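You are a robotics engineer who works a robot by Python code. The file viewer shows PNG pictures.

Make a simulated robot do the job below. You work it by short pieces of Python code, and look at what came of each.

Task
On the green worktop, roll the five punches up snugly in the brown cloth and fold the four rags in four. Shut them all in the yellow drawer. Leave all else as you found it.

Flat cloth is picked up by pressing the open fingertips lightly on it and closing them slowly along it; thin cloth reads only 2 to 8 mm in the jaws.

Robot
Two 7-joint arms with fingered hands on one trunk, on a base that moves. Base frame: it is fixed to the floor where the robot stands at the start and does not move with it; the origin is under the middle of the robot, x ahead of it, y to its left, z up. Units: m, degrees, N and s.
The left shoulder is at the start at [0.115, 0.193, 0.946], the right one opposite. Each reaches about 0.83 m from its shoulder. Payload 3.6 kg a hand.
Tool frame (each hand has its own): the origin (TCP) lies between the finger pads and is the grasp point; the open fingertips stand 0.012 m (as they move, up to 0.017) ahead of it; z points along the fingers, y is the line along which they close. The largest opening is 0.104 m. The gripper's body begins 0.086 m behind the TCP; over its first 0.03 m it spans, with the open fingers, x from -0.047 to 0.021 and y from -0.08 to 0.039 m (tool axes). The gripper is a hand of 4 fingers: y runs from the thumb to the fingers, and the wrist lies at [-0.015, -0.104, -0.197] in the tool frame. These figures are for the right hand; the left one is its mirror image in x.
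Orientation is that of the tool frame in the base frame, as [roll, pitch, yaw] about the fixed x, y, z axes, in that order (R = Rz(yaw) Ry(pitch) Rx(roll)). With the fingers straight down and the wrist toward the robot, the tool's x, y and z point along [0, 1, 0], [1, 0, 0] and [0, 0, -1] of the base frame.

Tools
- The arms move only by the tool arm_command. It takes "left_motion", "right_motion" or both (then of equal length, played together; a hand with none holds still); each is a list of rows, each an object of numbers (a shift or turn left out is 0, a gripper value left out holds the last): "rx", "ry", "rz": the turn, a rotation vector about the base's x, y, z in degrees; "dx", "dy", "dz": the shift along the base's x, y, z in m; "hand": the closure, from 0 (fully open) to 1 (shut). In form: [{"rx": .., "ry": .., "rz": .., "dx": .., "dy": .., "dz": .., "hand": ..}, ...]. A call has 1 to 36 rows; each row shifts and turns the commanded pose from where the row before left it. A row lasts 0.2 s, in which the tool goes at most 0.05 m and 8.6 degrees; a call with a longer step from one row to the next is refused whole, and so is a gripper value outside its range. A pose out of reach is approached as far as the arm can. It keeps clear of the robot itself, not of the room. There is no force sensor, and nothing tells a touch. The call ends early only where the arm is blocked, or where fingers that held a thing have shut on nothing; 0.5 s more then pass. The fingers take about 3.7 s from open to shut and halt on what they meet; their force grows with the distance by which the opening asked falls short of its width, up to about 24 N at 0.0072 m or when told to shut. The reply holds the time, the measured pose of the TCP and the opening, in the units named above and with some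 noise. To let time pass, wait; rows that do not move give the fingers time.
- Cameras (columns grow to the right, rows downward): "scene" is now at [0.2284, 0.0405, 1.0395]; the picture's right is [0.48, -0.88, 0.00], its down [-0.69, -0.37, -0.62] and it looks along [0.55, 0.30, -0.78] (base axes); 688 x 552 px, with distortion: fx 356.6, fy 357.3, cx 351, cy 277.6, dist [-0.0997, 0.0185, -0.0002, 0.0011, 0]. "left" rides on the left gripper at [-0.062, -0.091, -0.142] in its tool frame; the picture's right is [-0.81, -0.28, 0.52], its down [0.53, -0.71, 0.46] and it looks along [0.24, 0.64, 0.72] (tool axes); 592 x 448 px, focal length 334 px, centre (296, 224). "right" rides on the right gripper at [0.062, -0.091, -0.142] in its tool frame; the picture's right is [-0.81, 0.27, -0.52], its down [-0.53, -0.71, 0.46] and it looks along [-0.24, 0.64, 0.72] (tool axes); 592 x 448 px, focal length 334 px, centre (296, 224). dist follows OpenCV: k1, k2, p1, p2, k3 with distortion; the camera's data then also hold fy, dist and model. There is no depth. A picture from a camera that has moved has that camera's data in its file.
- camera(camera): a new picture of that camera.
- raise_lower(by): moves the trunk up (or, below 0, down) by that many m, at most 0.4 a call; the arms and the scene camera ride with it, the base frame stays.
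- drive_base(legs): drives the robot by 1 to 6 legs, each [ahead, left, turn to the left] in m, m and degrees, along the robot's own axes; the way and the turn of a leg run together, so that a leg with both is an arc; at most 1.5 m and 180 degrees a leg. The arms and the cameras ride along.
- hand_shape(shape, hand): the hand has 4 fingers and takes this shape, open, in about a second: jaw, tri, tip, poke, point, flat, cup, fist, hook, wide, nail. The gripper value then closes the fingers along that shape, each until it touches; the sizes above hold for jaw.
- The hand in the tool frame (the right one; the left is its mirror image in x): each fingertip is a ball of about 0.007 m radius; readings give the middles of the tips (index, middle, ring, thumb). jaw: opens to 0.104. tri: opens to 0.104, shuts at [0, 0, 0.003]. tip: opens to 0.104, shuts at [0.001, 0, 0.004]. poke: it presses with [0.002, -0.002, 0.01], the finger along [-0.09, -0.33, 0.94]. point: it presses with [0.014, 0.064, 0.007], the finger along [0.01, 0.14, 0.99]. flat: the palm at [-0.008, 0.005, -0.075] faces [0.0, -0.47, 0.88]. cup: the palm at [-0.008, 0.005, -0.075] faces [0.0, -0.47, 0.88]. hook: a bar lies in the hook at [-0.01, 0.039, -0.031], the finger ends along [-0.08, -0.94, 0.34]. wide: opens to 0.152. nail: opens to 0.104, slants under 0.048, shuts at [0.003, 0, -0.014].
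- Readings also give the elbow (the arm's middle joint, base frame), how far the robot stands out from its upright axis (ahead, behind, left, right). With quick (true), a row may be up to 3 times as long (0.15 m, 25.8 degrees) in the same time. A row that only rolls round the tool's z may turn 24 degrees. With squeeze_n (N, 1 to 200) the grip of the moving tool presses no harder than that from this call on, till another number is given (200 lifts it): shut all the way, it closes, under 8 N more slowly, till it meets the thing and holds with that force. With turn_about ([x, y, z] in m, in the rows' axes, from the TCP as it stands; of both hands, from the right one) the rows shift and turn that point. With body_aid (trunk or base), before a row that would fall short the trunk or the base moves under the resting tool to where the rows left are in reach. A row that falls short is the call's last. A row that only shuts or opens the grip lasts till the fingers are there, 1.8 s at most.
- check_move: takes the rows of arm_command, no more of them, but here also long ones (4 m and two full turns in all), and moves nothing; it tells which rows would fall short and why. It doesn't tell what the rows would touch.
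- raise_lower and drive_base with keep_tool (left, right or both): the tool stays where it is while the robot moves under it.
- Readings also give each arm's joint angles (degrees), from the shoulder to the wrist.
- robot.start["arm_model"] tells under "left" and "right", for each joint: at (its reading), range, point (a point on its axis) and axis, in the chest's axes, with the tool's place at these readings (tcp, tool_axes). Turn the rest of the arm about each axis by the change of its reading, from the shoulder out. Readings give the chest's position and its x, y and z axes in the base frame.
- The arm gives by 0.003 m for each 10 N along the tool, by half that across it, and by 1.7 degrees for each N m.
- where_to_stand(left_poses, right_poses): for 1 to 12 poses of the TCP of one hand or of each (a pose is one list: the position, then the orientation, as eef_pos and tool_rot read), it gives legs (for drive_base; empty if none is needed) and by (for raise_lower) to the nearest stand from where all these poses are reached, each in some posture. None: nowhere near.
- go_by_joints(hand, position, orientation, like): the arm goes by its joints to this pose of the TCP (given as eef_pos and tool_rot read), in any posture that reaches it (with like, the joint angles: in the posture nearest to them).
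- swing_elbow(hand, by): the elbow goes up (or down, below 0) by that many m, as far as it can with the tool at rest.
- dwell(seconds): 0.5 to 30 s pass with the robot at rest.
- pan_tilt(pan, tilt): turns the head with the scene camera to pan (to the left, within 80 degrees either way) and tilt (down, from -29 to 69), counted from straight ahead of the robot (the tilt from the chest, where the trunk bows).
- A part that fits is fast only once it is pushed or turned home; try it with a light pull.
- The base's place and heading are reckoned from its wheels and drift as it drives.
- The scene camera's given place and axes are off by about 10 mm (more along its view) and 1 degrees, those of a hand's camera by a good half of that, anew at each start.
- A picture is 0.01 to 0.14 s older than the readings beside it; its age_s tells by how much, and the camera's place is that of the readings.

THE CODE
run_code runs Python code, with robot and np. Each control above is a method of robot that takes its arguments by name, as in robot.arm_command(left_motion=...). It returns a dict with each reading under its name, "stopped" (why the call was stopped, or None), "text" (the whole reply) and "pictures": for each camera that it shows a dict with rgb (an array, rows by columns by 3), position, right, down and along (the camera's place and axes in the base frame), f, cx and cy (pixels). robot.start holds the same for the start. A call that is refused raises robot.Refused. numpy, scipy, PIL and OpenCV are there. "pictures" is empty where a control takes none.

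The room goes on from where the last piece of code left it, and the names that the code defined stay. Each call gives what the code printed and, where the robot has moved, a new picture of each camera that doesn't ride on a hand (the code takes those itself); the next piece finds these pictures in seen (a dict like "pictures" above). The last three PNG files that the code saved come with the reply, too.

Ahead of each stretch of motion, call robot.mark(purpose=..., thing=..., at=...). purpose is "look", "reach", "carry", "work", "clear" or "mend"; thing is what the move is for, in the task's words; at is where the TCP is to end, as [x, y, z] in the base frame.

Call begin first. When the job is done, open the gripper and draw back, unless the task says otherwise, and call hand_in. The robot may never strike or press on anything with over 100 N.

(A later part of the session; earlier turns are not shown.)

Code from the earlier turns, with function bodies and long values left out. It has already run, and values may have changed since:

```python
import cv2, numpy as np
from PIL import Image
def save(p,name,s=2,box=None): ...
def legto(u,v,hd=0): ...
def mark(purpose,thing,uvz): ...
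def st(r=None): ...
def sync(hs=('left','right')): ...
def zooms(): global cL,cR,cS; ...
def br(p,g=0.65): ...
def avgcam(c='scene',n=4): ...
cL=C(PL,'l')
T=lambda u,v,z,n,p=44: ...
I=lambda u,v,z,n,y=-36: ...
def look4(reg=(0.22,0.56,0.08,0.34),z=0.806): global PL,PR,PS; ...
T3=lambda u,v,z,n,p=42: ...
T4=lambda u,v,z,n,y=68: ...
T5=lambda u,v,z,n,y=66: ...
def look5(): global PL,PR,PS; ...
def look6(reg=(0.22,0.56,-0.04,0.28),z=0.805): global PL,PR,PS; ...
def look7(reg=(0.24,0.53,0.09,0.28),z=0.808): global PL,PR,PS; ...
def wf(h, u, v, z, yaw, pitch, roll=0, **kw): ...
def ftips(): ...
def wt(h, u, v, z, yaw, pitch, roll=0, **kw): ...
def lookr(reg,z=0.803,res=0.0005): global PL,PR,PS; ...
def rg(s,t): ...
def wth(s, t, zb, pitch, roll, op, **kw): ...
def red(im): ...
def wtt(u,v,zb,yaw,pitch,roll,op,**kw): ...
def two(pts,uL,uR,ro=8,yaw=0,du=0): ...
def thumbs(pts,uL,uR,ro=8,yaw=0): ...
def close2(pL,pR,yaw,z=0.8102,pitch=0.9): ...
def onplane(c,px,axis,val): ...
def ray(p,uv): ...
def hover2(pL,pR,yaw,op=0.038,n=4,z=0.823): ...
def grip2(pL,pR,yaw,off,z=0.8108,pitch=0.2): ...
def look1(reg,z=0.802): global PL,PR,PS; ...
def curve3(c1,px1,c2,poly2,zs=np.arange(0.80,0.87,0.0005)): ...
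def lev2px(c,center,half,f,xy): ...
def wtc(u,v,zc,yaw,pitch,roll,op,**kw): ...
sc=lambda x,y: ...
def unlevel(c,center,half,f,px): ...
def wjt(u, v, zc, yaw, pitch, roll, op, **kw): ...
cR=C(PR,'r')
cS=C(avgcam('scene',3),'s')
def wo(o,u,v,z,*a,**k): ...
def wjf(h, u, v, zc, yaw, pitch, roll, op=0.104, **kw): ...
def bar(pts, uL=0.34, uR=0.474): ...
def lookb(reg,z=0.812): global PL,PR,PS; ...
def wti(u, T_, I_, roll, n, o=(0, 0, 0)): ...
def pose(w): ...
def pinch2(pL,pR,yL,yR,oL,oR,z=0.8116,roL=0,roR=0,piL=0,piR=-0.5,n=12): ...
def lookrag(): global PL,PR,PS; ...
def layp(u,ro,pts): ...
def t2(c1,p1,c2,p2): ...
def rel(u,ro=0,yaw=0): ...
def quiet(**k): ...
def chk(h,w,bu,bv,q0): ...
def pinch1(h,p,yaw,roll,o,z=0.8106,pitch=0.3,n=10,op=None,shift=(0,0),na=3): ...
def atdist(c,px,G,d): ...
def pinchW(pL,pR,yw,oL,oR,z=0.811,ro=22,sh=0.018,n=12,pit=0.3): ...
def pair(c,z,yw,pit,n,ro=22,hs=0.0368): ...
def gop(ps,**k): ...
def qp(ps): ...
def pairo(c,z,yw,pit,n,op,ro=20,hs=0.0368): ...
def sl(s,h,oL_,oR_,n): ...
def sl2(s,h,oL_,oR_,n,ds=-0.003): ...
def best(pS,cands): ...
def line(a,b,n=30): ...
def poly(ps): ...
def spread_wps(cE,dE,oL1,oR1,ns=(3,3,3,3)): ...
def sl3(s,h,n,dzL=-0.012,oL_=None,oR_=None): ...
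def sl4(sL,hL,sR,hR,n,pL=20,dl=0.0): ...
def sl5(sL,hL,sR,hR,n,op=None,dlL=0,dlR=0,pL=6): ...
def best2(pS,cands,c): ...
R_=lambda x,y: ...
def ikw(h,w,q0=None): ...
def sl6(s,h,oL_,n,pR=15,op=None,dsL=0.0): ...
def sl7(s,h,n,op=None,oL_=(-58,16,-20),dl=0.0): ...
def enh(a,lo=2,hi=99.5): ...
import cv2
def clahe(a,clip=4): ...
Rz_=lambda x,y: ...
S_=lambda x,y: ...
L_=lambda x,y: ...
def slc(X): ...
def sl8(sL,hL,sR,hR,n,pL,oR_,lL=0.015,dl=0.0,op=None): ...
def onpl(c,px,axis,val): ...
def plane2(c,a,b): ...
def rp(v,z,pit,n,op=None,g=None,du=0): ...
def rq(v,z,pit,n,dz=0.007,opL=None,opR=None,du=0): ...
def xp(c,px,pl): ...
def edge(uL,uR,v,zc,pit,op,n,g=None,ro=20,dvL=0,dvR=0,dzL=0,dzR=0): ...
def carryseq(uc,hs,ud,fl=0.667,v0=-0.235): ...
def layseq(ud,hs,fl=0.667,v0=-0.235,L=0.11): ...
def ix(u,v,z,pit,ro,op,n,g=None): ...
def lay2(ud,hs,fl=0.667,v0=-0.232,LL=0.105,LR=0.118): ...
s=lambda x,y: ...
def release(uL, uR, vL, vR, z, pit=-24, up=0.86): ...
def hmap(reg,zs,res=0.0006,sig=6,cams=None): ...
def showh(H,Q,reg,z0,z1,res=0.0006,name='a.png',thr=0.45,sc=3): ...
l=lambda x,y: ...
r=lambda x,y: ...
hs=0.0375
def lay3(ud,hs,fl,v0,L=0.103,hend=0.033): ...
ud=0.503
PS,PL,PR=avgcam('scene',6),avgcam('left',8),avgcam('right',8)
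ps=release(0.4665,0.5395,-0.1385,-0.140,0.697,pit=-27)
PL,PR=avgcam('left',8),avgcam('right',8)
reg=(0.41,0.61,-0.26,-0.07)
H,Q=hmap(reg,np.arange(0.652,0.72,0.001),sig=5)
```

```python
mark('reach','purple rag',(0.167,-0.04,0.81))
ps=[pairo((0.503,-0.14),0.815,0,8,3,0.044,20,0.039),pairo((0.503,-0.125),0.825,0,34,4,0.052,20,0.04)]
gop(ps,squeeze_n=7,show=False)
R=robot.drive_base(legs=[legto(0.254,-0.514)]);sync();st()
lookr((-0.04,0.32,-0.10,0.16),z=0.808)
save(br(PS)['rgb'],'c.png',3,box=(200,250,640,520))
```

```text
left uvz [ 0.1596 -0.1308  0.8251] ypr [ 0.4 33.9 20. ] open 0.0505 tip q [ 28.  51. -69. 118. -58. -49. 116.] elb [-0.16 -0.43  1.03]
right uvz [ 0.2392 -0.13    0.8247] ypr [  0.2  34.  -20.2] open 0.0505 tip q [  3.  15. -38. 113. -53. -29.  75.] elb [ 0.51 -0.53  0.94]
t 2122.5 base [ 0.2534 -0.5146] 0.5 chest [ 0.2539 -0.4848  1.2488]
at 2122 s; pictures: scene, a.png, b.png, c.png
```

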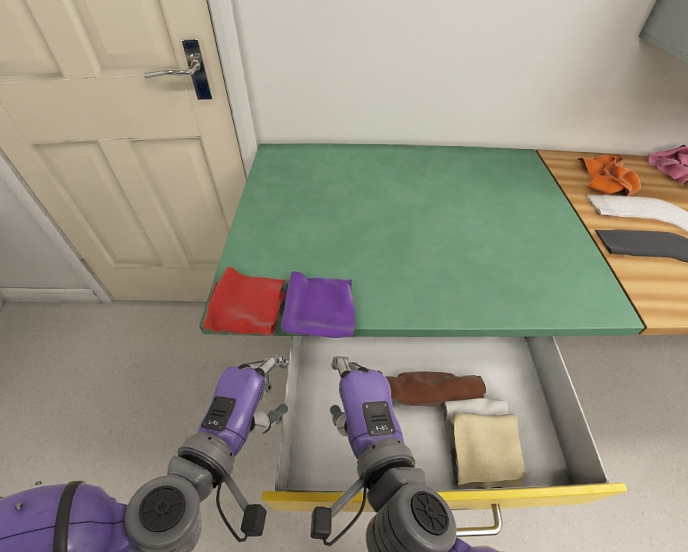

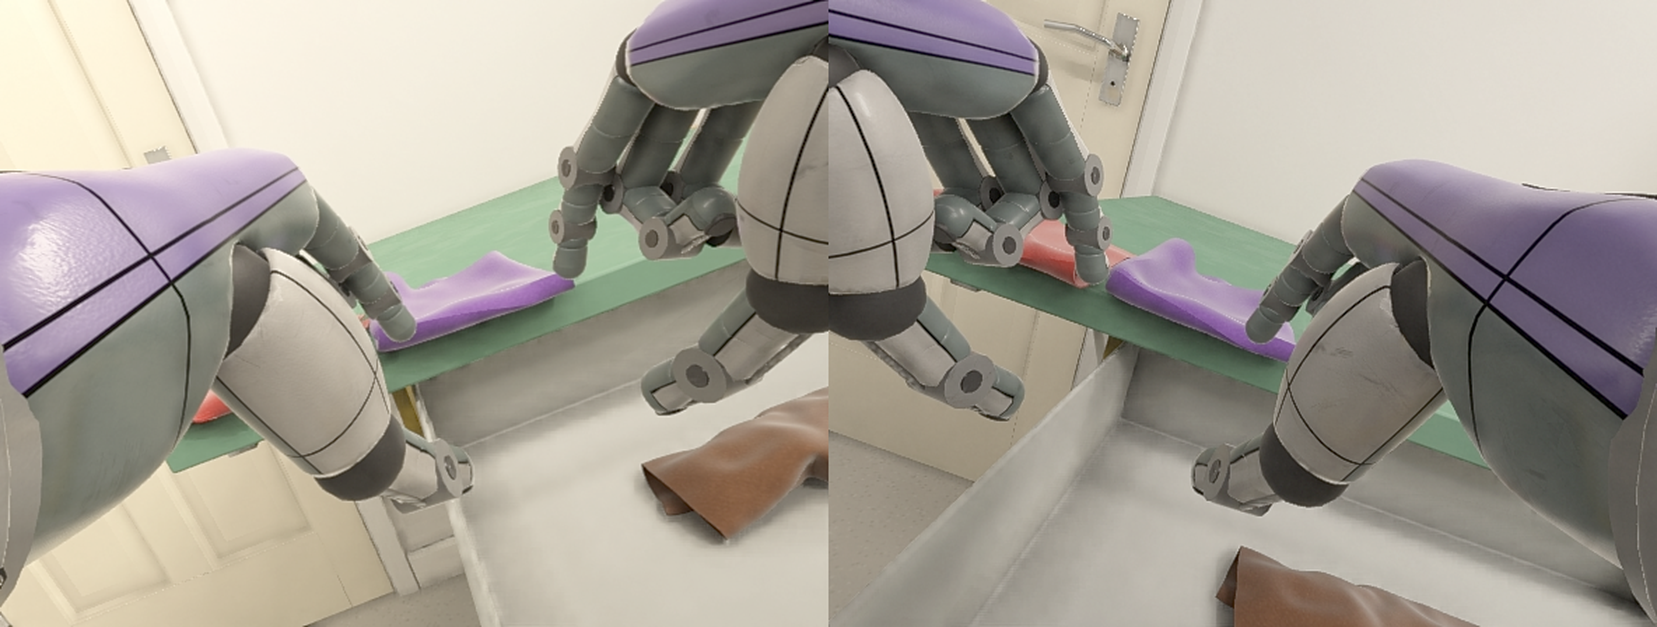

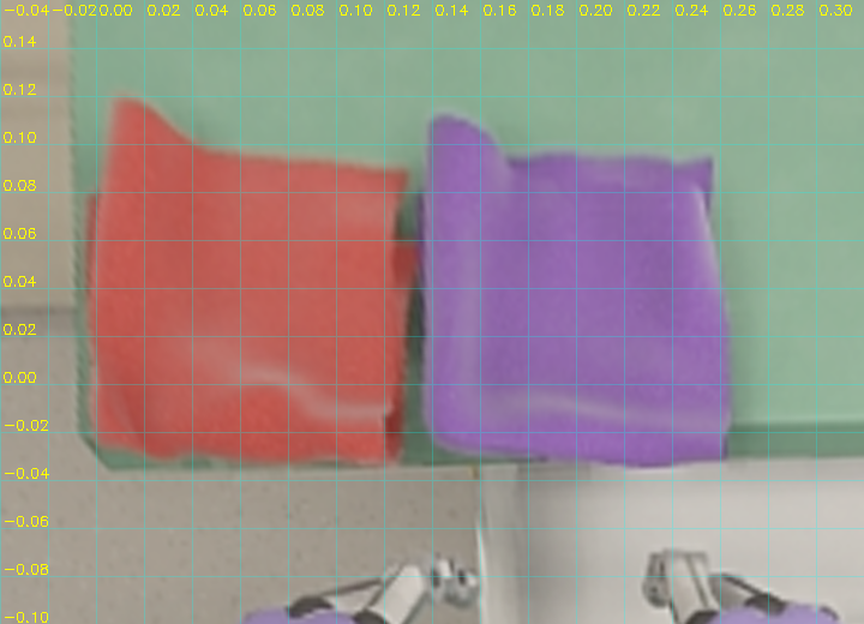

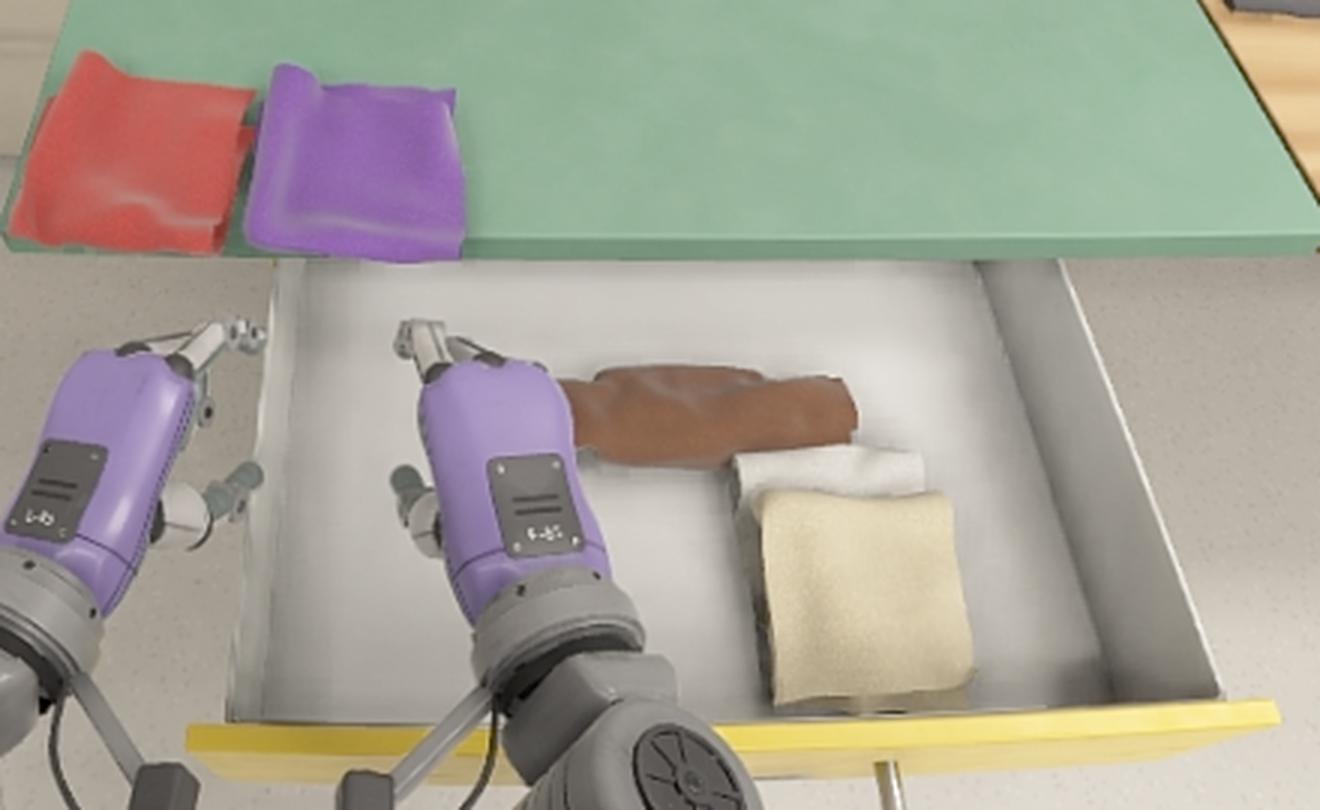

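```python
PS,PL,PR=avgcam('scene',8),avgcam('left',8),avgcam('right',6);zooms()
save(br(PL,0.45)['rgb'],'a.png',7,box=(440,270,592,400))
save(clahe(PS['rgb'],3),'b.png',9,box=(425,385,545,495))
Image.fromarray(np.vstack([cv2.resize(br(PL,0.6)['rgb'][165:275,230:440],None,fx=6,fy=6,interpolation=cv2.INTER_CUBIC),cv2.resize(br(PR,0.6)['rgb'][150:280,140:350],None,fx=6,fy=6,interpolation=cv2.INTER_CUBIC)])).save('c.png')
```

```text
at 2122 s; pictures: a.png, b.png, c.png
```

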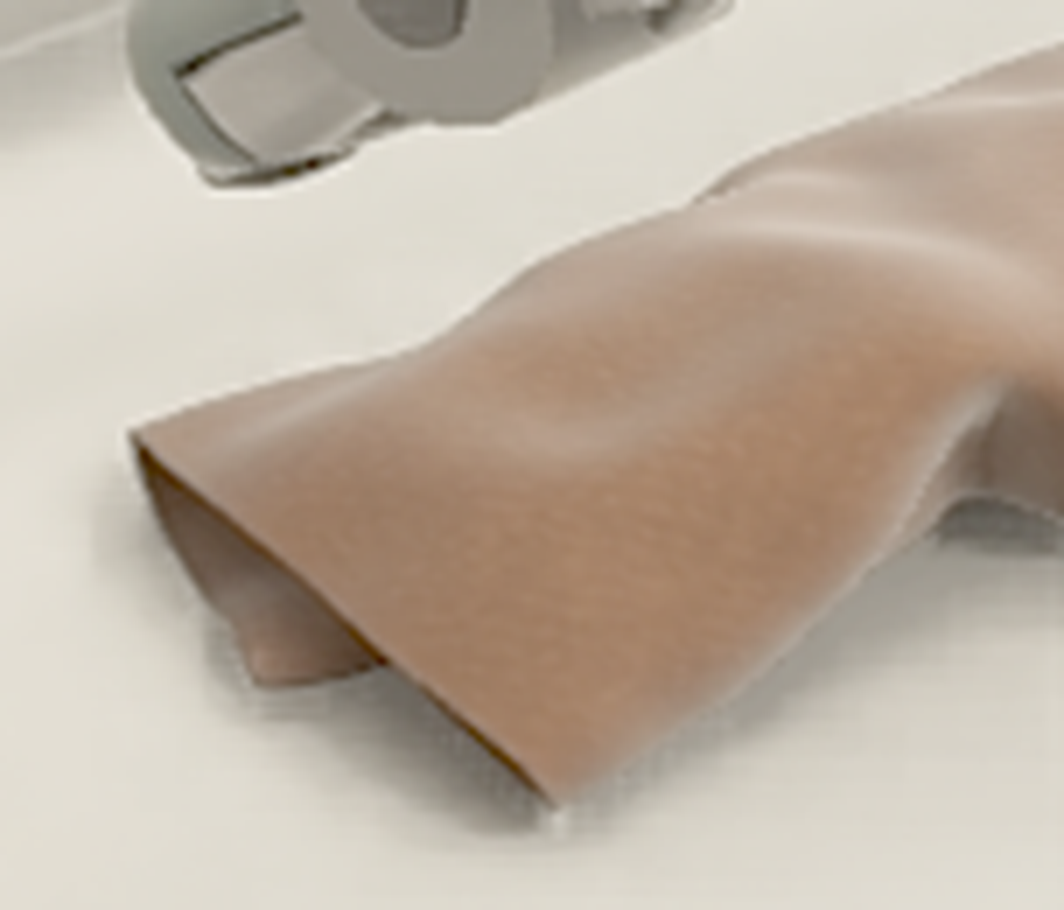

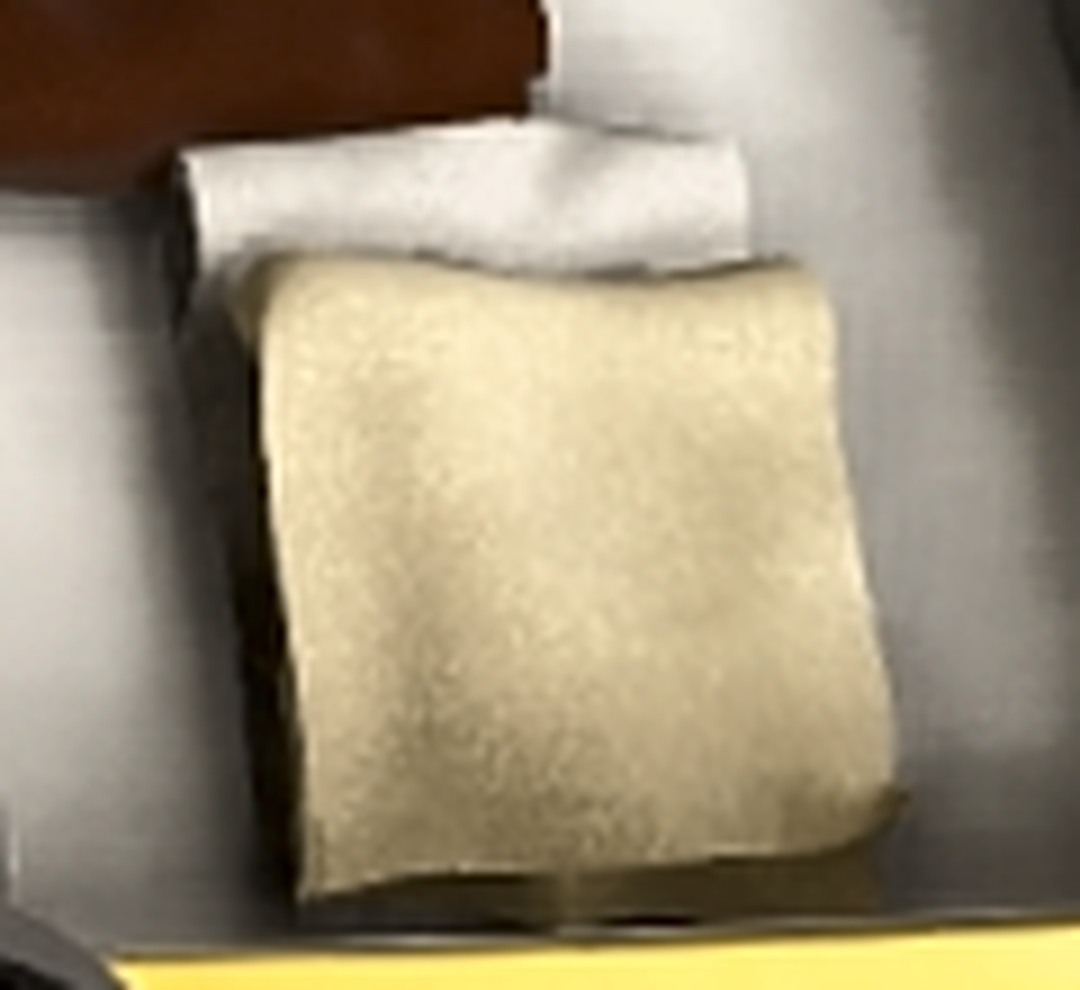

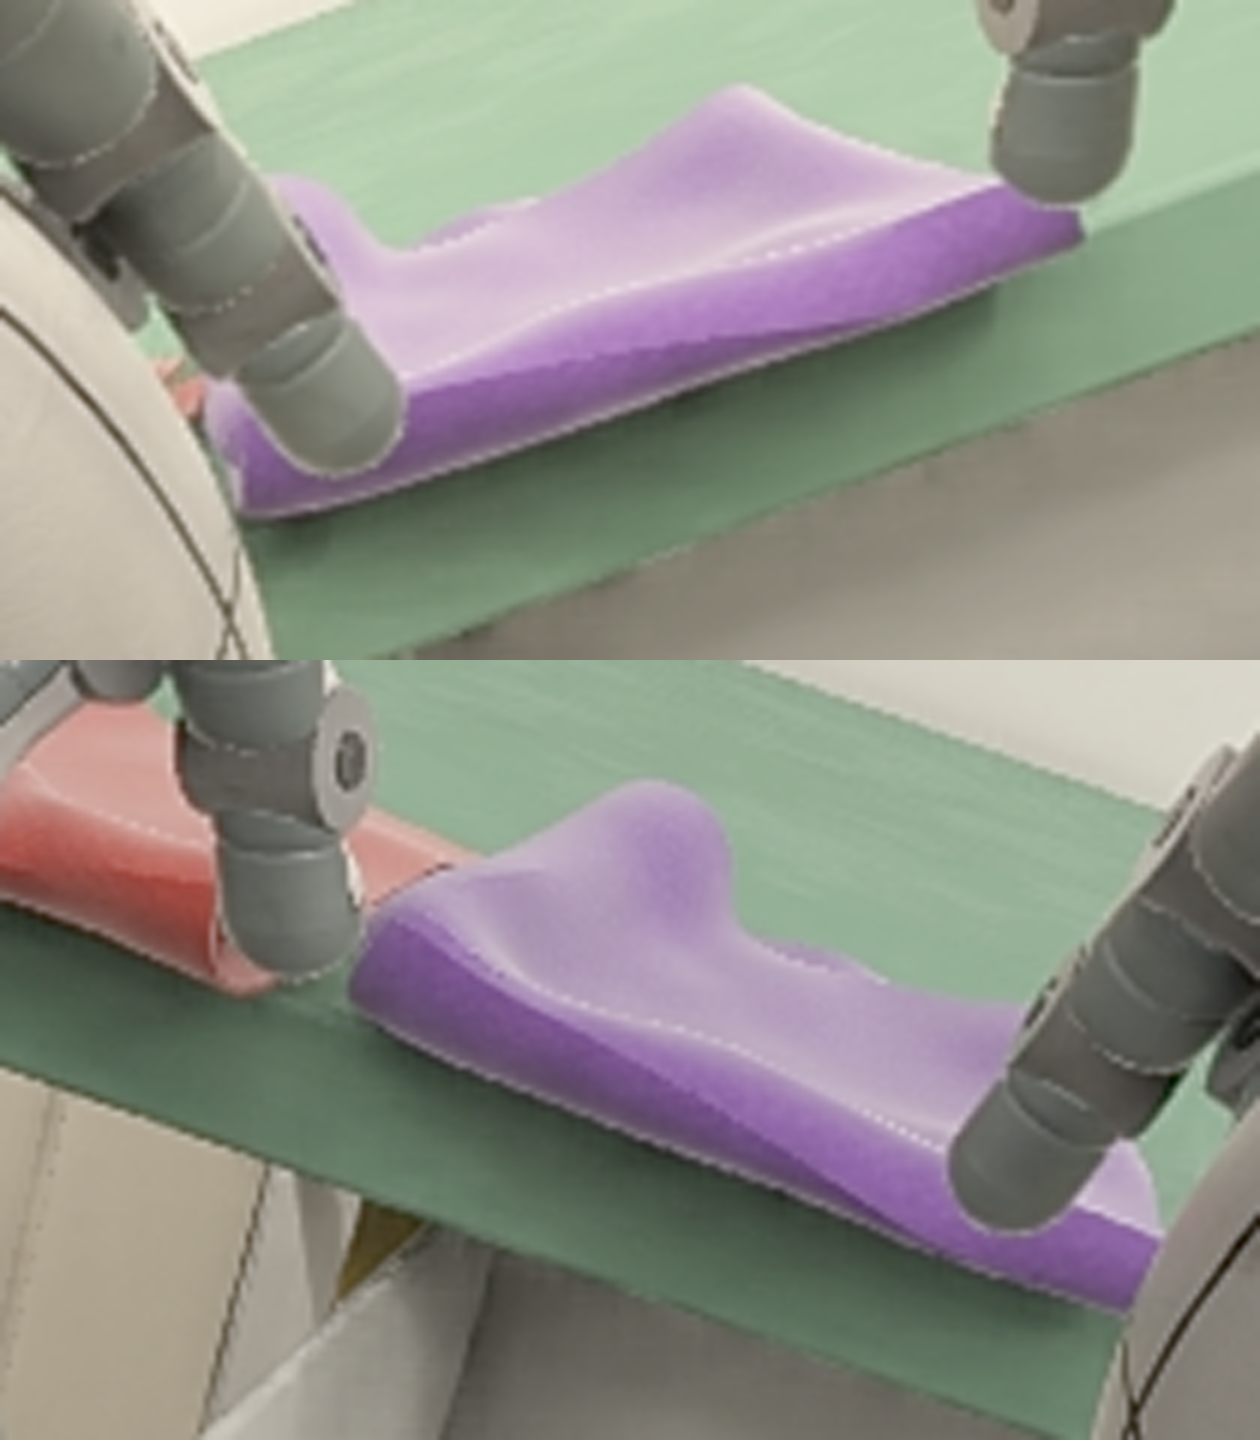

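```python
l=lambda x,y:(230+x/6-0.42,165+y/6-0.42)
r=lambda x,y:(140+x/6-0.42,150+(y-660)/6-0.42)
print('spine left low',t2(cL,l(243,515),cR,r(352,1010)))
print('table edge',onpl(cL,l(1200,185),2,0.8005),onpl(cR,r(300,1005),2,0.8005))
pl=plane2(cL,l(400,655),l(1255,338));print('slab low edge',[xp(cS,(200+x/3-0.33,250+y/3-0.33),pl) for x,y in ((120,256),(520,259))])
uLp,uRp=0.160,0.240;RO=17
mark('reach','purple rag',(uLp,-0.015,0.815))
ps=[edge(uLp,uRp,-0.12,0.795,46,0.05,2,ro=19),edge(uLp,uRp,-0.07,0.789,55,0.046,3,ro=RO),edge(uLp,uRp,-0.030,0.790,57,0.044,3,ro=RO)]
print(qp(ps))
gop(ps,squeeze_n=7);ftips()
lookr((0.08,0.30,-0.08,0.14),z=0.808,res=0.0003)
```

```text
spine left low (array([ 0.139, -0.011,  0.802]), 0.0013)
table edge [ 0.2885 -0.0138  0.8005] [ 0.1327 -0.0155  0.8005]
slab low edge [array([ 0.0572, -0.0162,  0.7745]), array([ 0.2983, -0.0083,  0.7721])]
(True, 'rows 8 in reach\n')
left uvz [ 0.1587 -0.0169  0.816 ] ypr [-0.2 56.7 17. ] open 0.0447 tip q [ 36.  36. -68.  86. -93. -50. 142.] elb [-0.1  -0.39  0.99]
right uvz [ 0.2403 -0.0166  0.8161] ypr [ -0.1  56.9 -17.2] open 0.0444 tip q [  23.   12.  -45.   81. -112.  -35.  135.] elb [ 0.49 -0.43  0.93]
t 2124.5 base [ 0.2531 -0.5146] 0.5 chest [ 0.2532 -0.485   1.2492]
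 err left [-0.2  0.1 -0.1] tips z [0.8309 0.8284 0.8282 0.7822]
 err right [-0.7  0.5 -0. ] tips z [0.8307 0.8295 0.8276 0.7814]
left [[0.1601, 0.0025, 0.8379], [0.1361, -0.0548, 0.8354], [0.119, -0.0584, 0.8352], [0.1589, -0.0304, 0.7892]]
right [[0.2387, 0.002, 0.8377], [0.2621, -0.0533, 0.8365], [0.2815, -0.058, 0.8346], [0.2393, -0.0308, 0.7884]]
at 2124 s; pictures: scene, a.png, b.png, c.png
```

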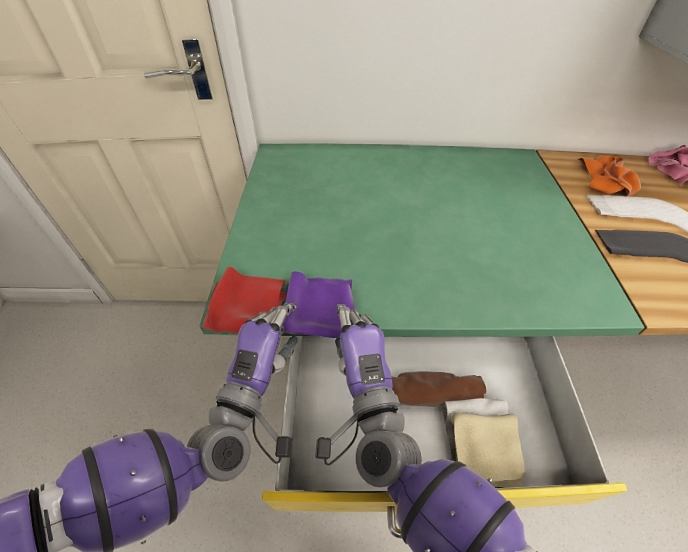

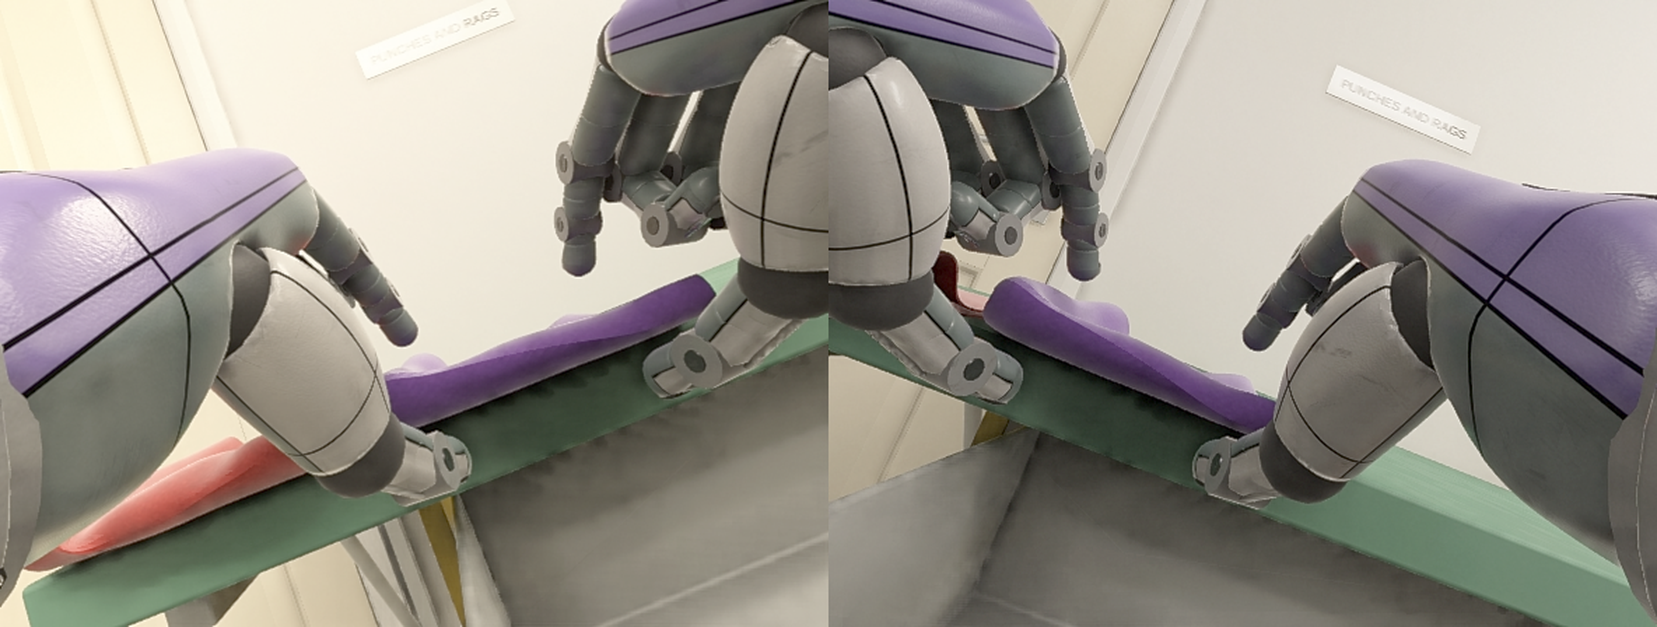

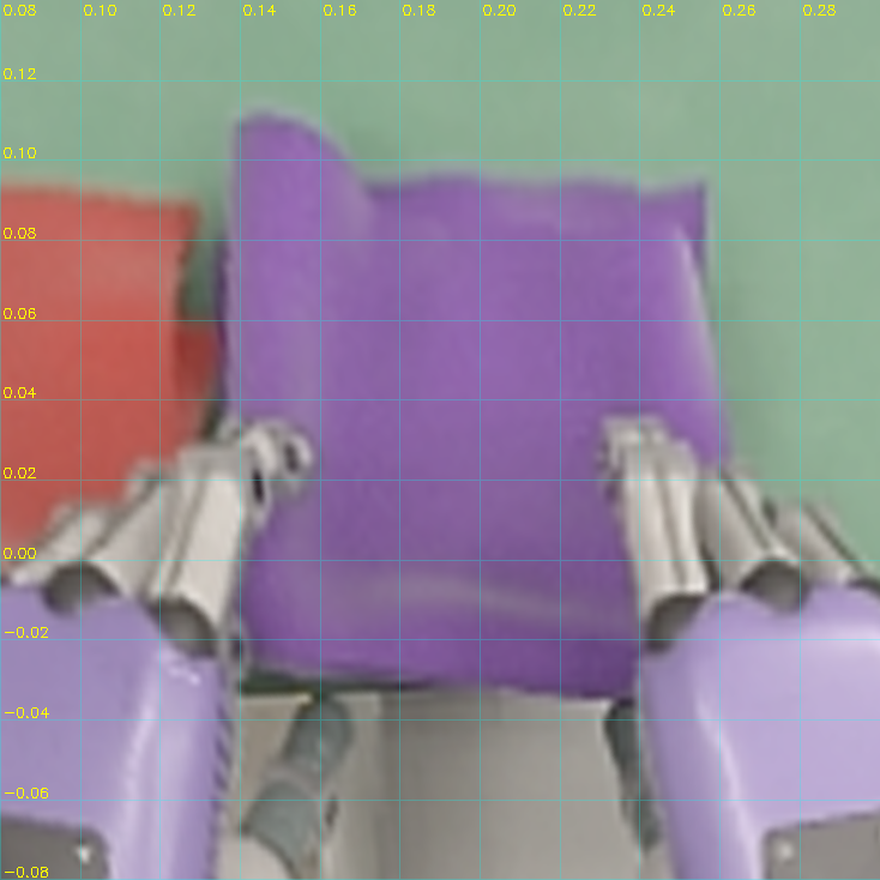

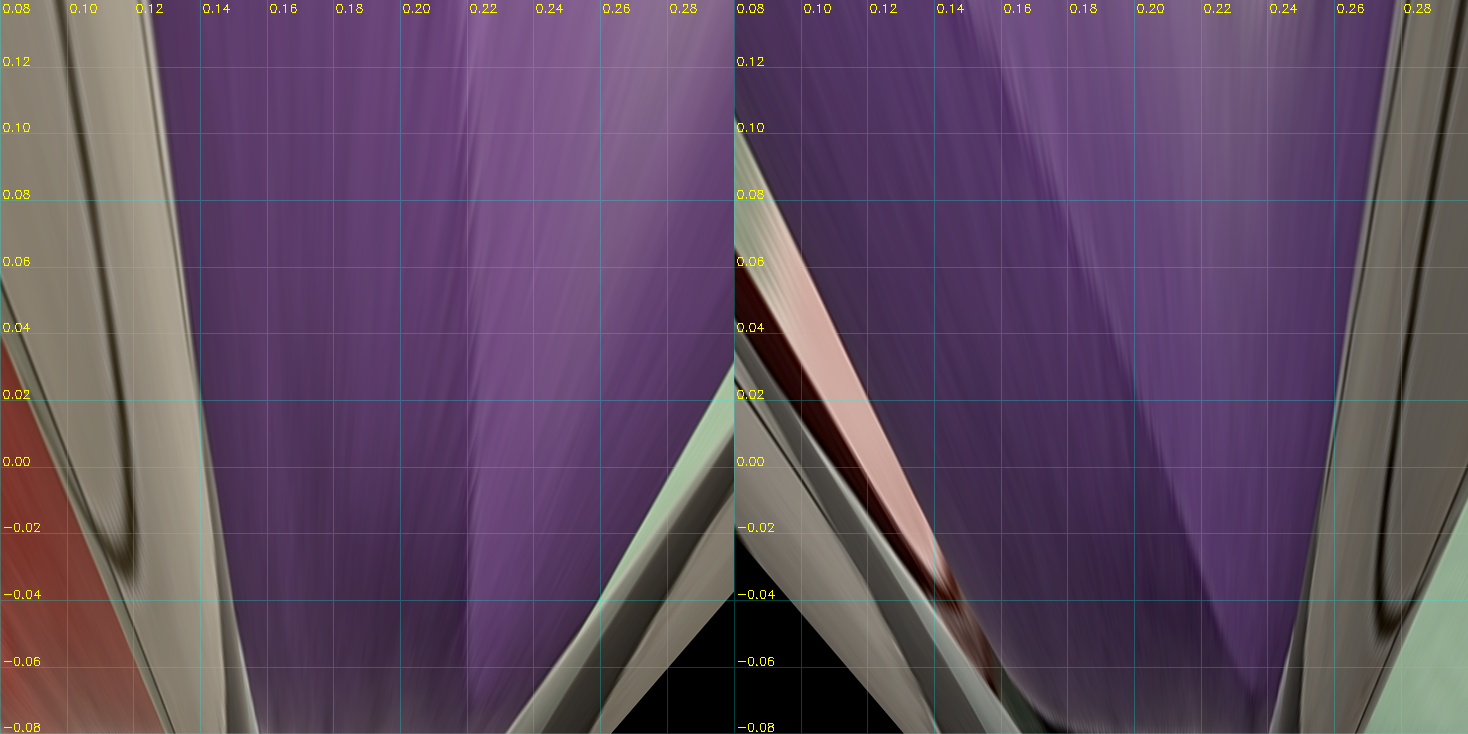

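```python
def E2(v,z,pit,op,n,g=None,dv=0.002): return edge(uLp,uRp,v,z,pit,op,n,g=g,ro=RO,dvR=dv)
mark('reach','purple rag',(uLp,-0.02,0.812))
ps=[E2(-0.0215,0.792,57,0.04,2),E2(-0.0212,0.801,57,0.026,3),E2(-0.0208,0.8045,57,0.010,4),E2(-0.0208,0.805,57,0.002,3,g=1)]
gop(ps,smooth=0,squeeze_n=7,show=False);print(R['left_opening'],R['right_opening']);ftips()
lookr((0.08,0.30,-0.08,0.14),z=0.81,res=0.0003)
```

```text
0.0 0.0
left [[0.1617, -0.0119, 0.8172], [0.1363, -0.056, 0.8339], [0.1191, -0.0607, 0.8332], [0.1603, -0.0213, 0.803]]
right [[0.2374, -0.0103, 0.8154], [0.2631, -0.0544, 0.833], [0.2814, -0.0583, 0.8321], [0.2391, -0.0193, 0.8015]]
at 2128 s; pictures: scene, a.png, b.png, c.png
```

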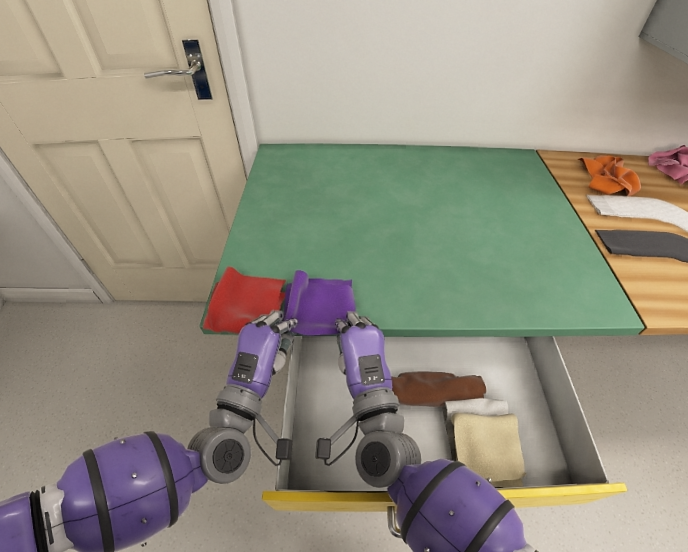

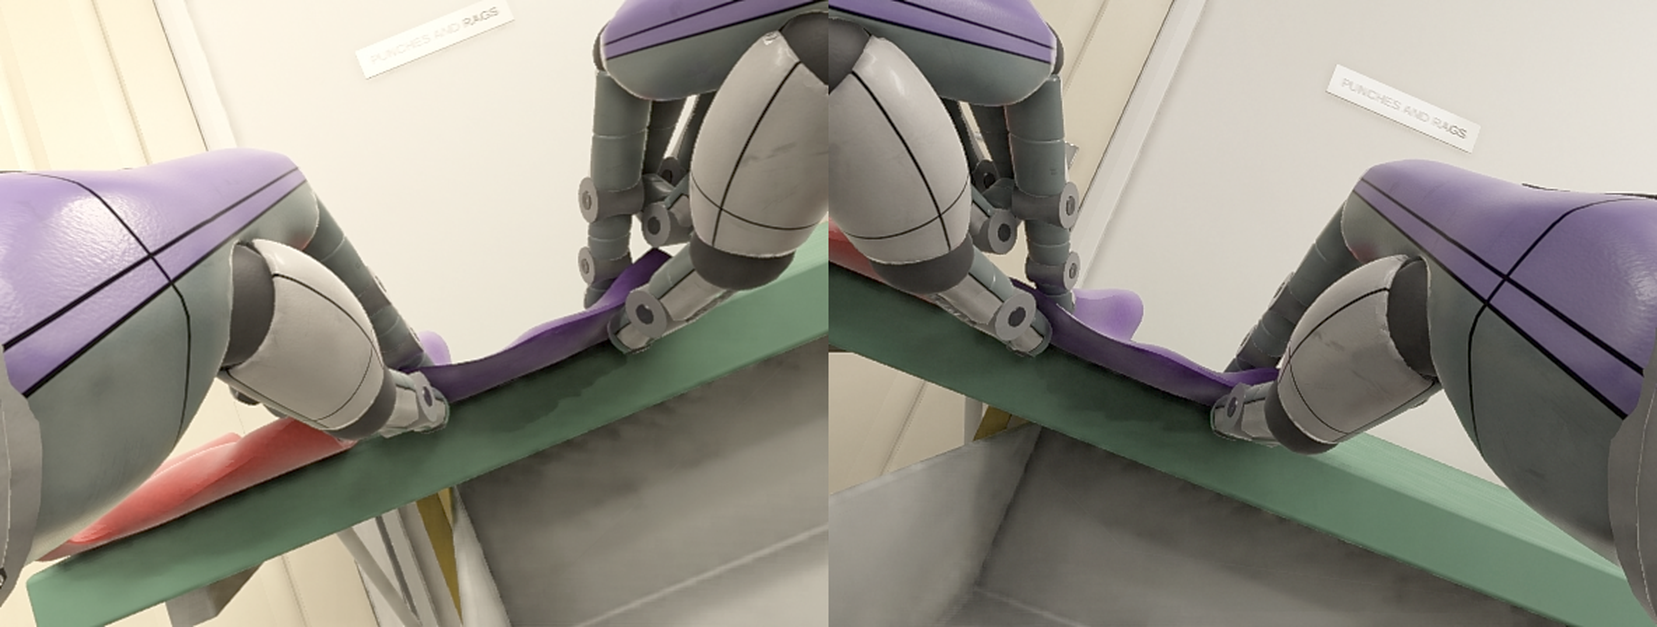

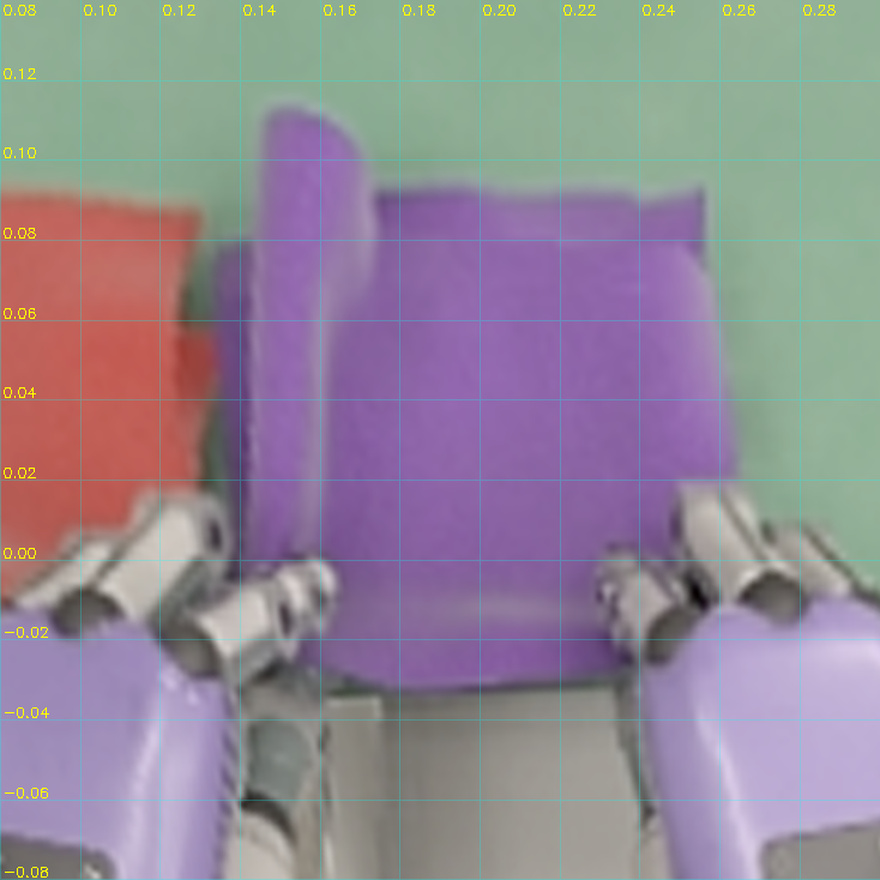

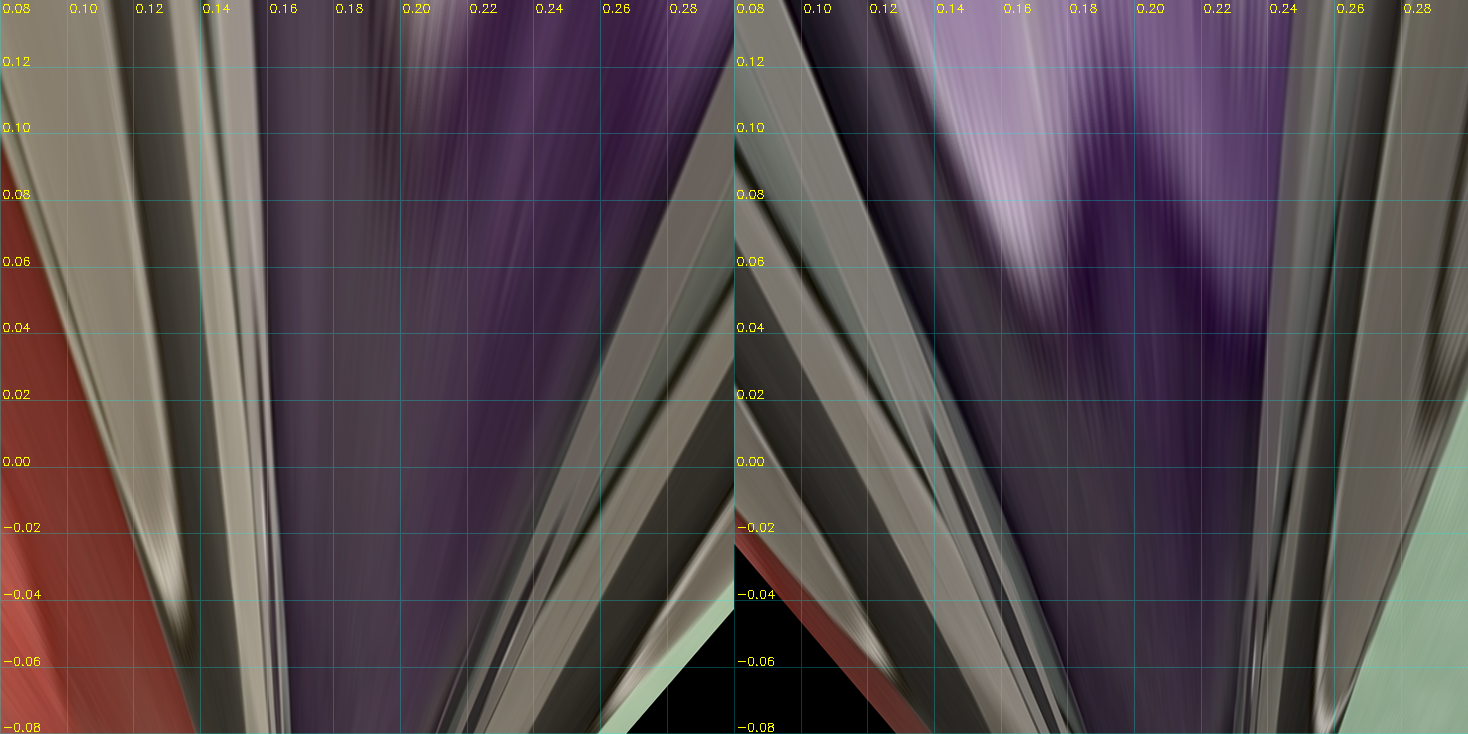

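```python
ps=[E2(-0.040,0.802,57,0.002,3,g=1,dv=0.005),E2(-0.041,0.797,57,0.016,3,dv=0.005),E2(-0.042,0.778,57,0.056,7,dv=0.005),E2(-0.0215,0.778,57,0.056,2)]
gop(ps,smooth=0,squeeze_n=7,show=False);print(R['left_opening'],R['right_opening']);ftips()
lookr((0.08,0.30,-0.08,0.14),z=0.806,res=0.0003)
```

```text
0.0542 0.0539
left [[0.1593, 0.0168, 0.8365], [0.1358, -0.0423, 0.83], [0.1184, -0.0463, 0.8284], [0.1589, -0.0219, 0.7775]]
right [[0.2392, 0.0199, 0.8361], [0.2631, -0.04, 0.8289], [0.2814, -0.0439, 0.828], [0.2391, -0.0195, 0.7783]]
at 2133 s; pictures: scene, a.png, b.png, c.png
```

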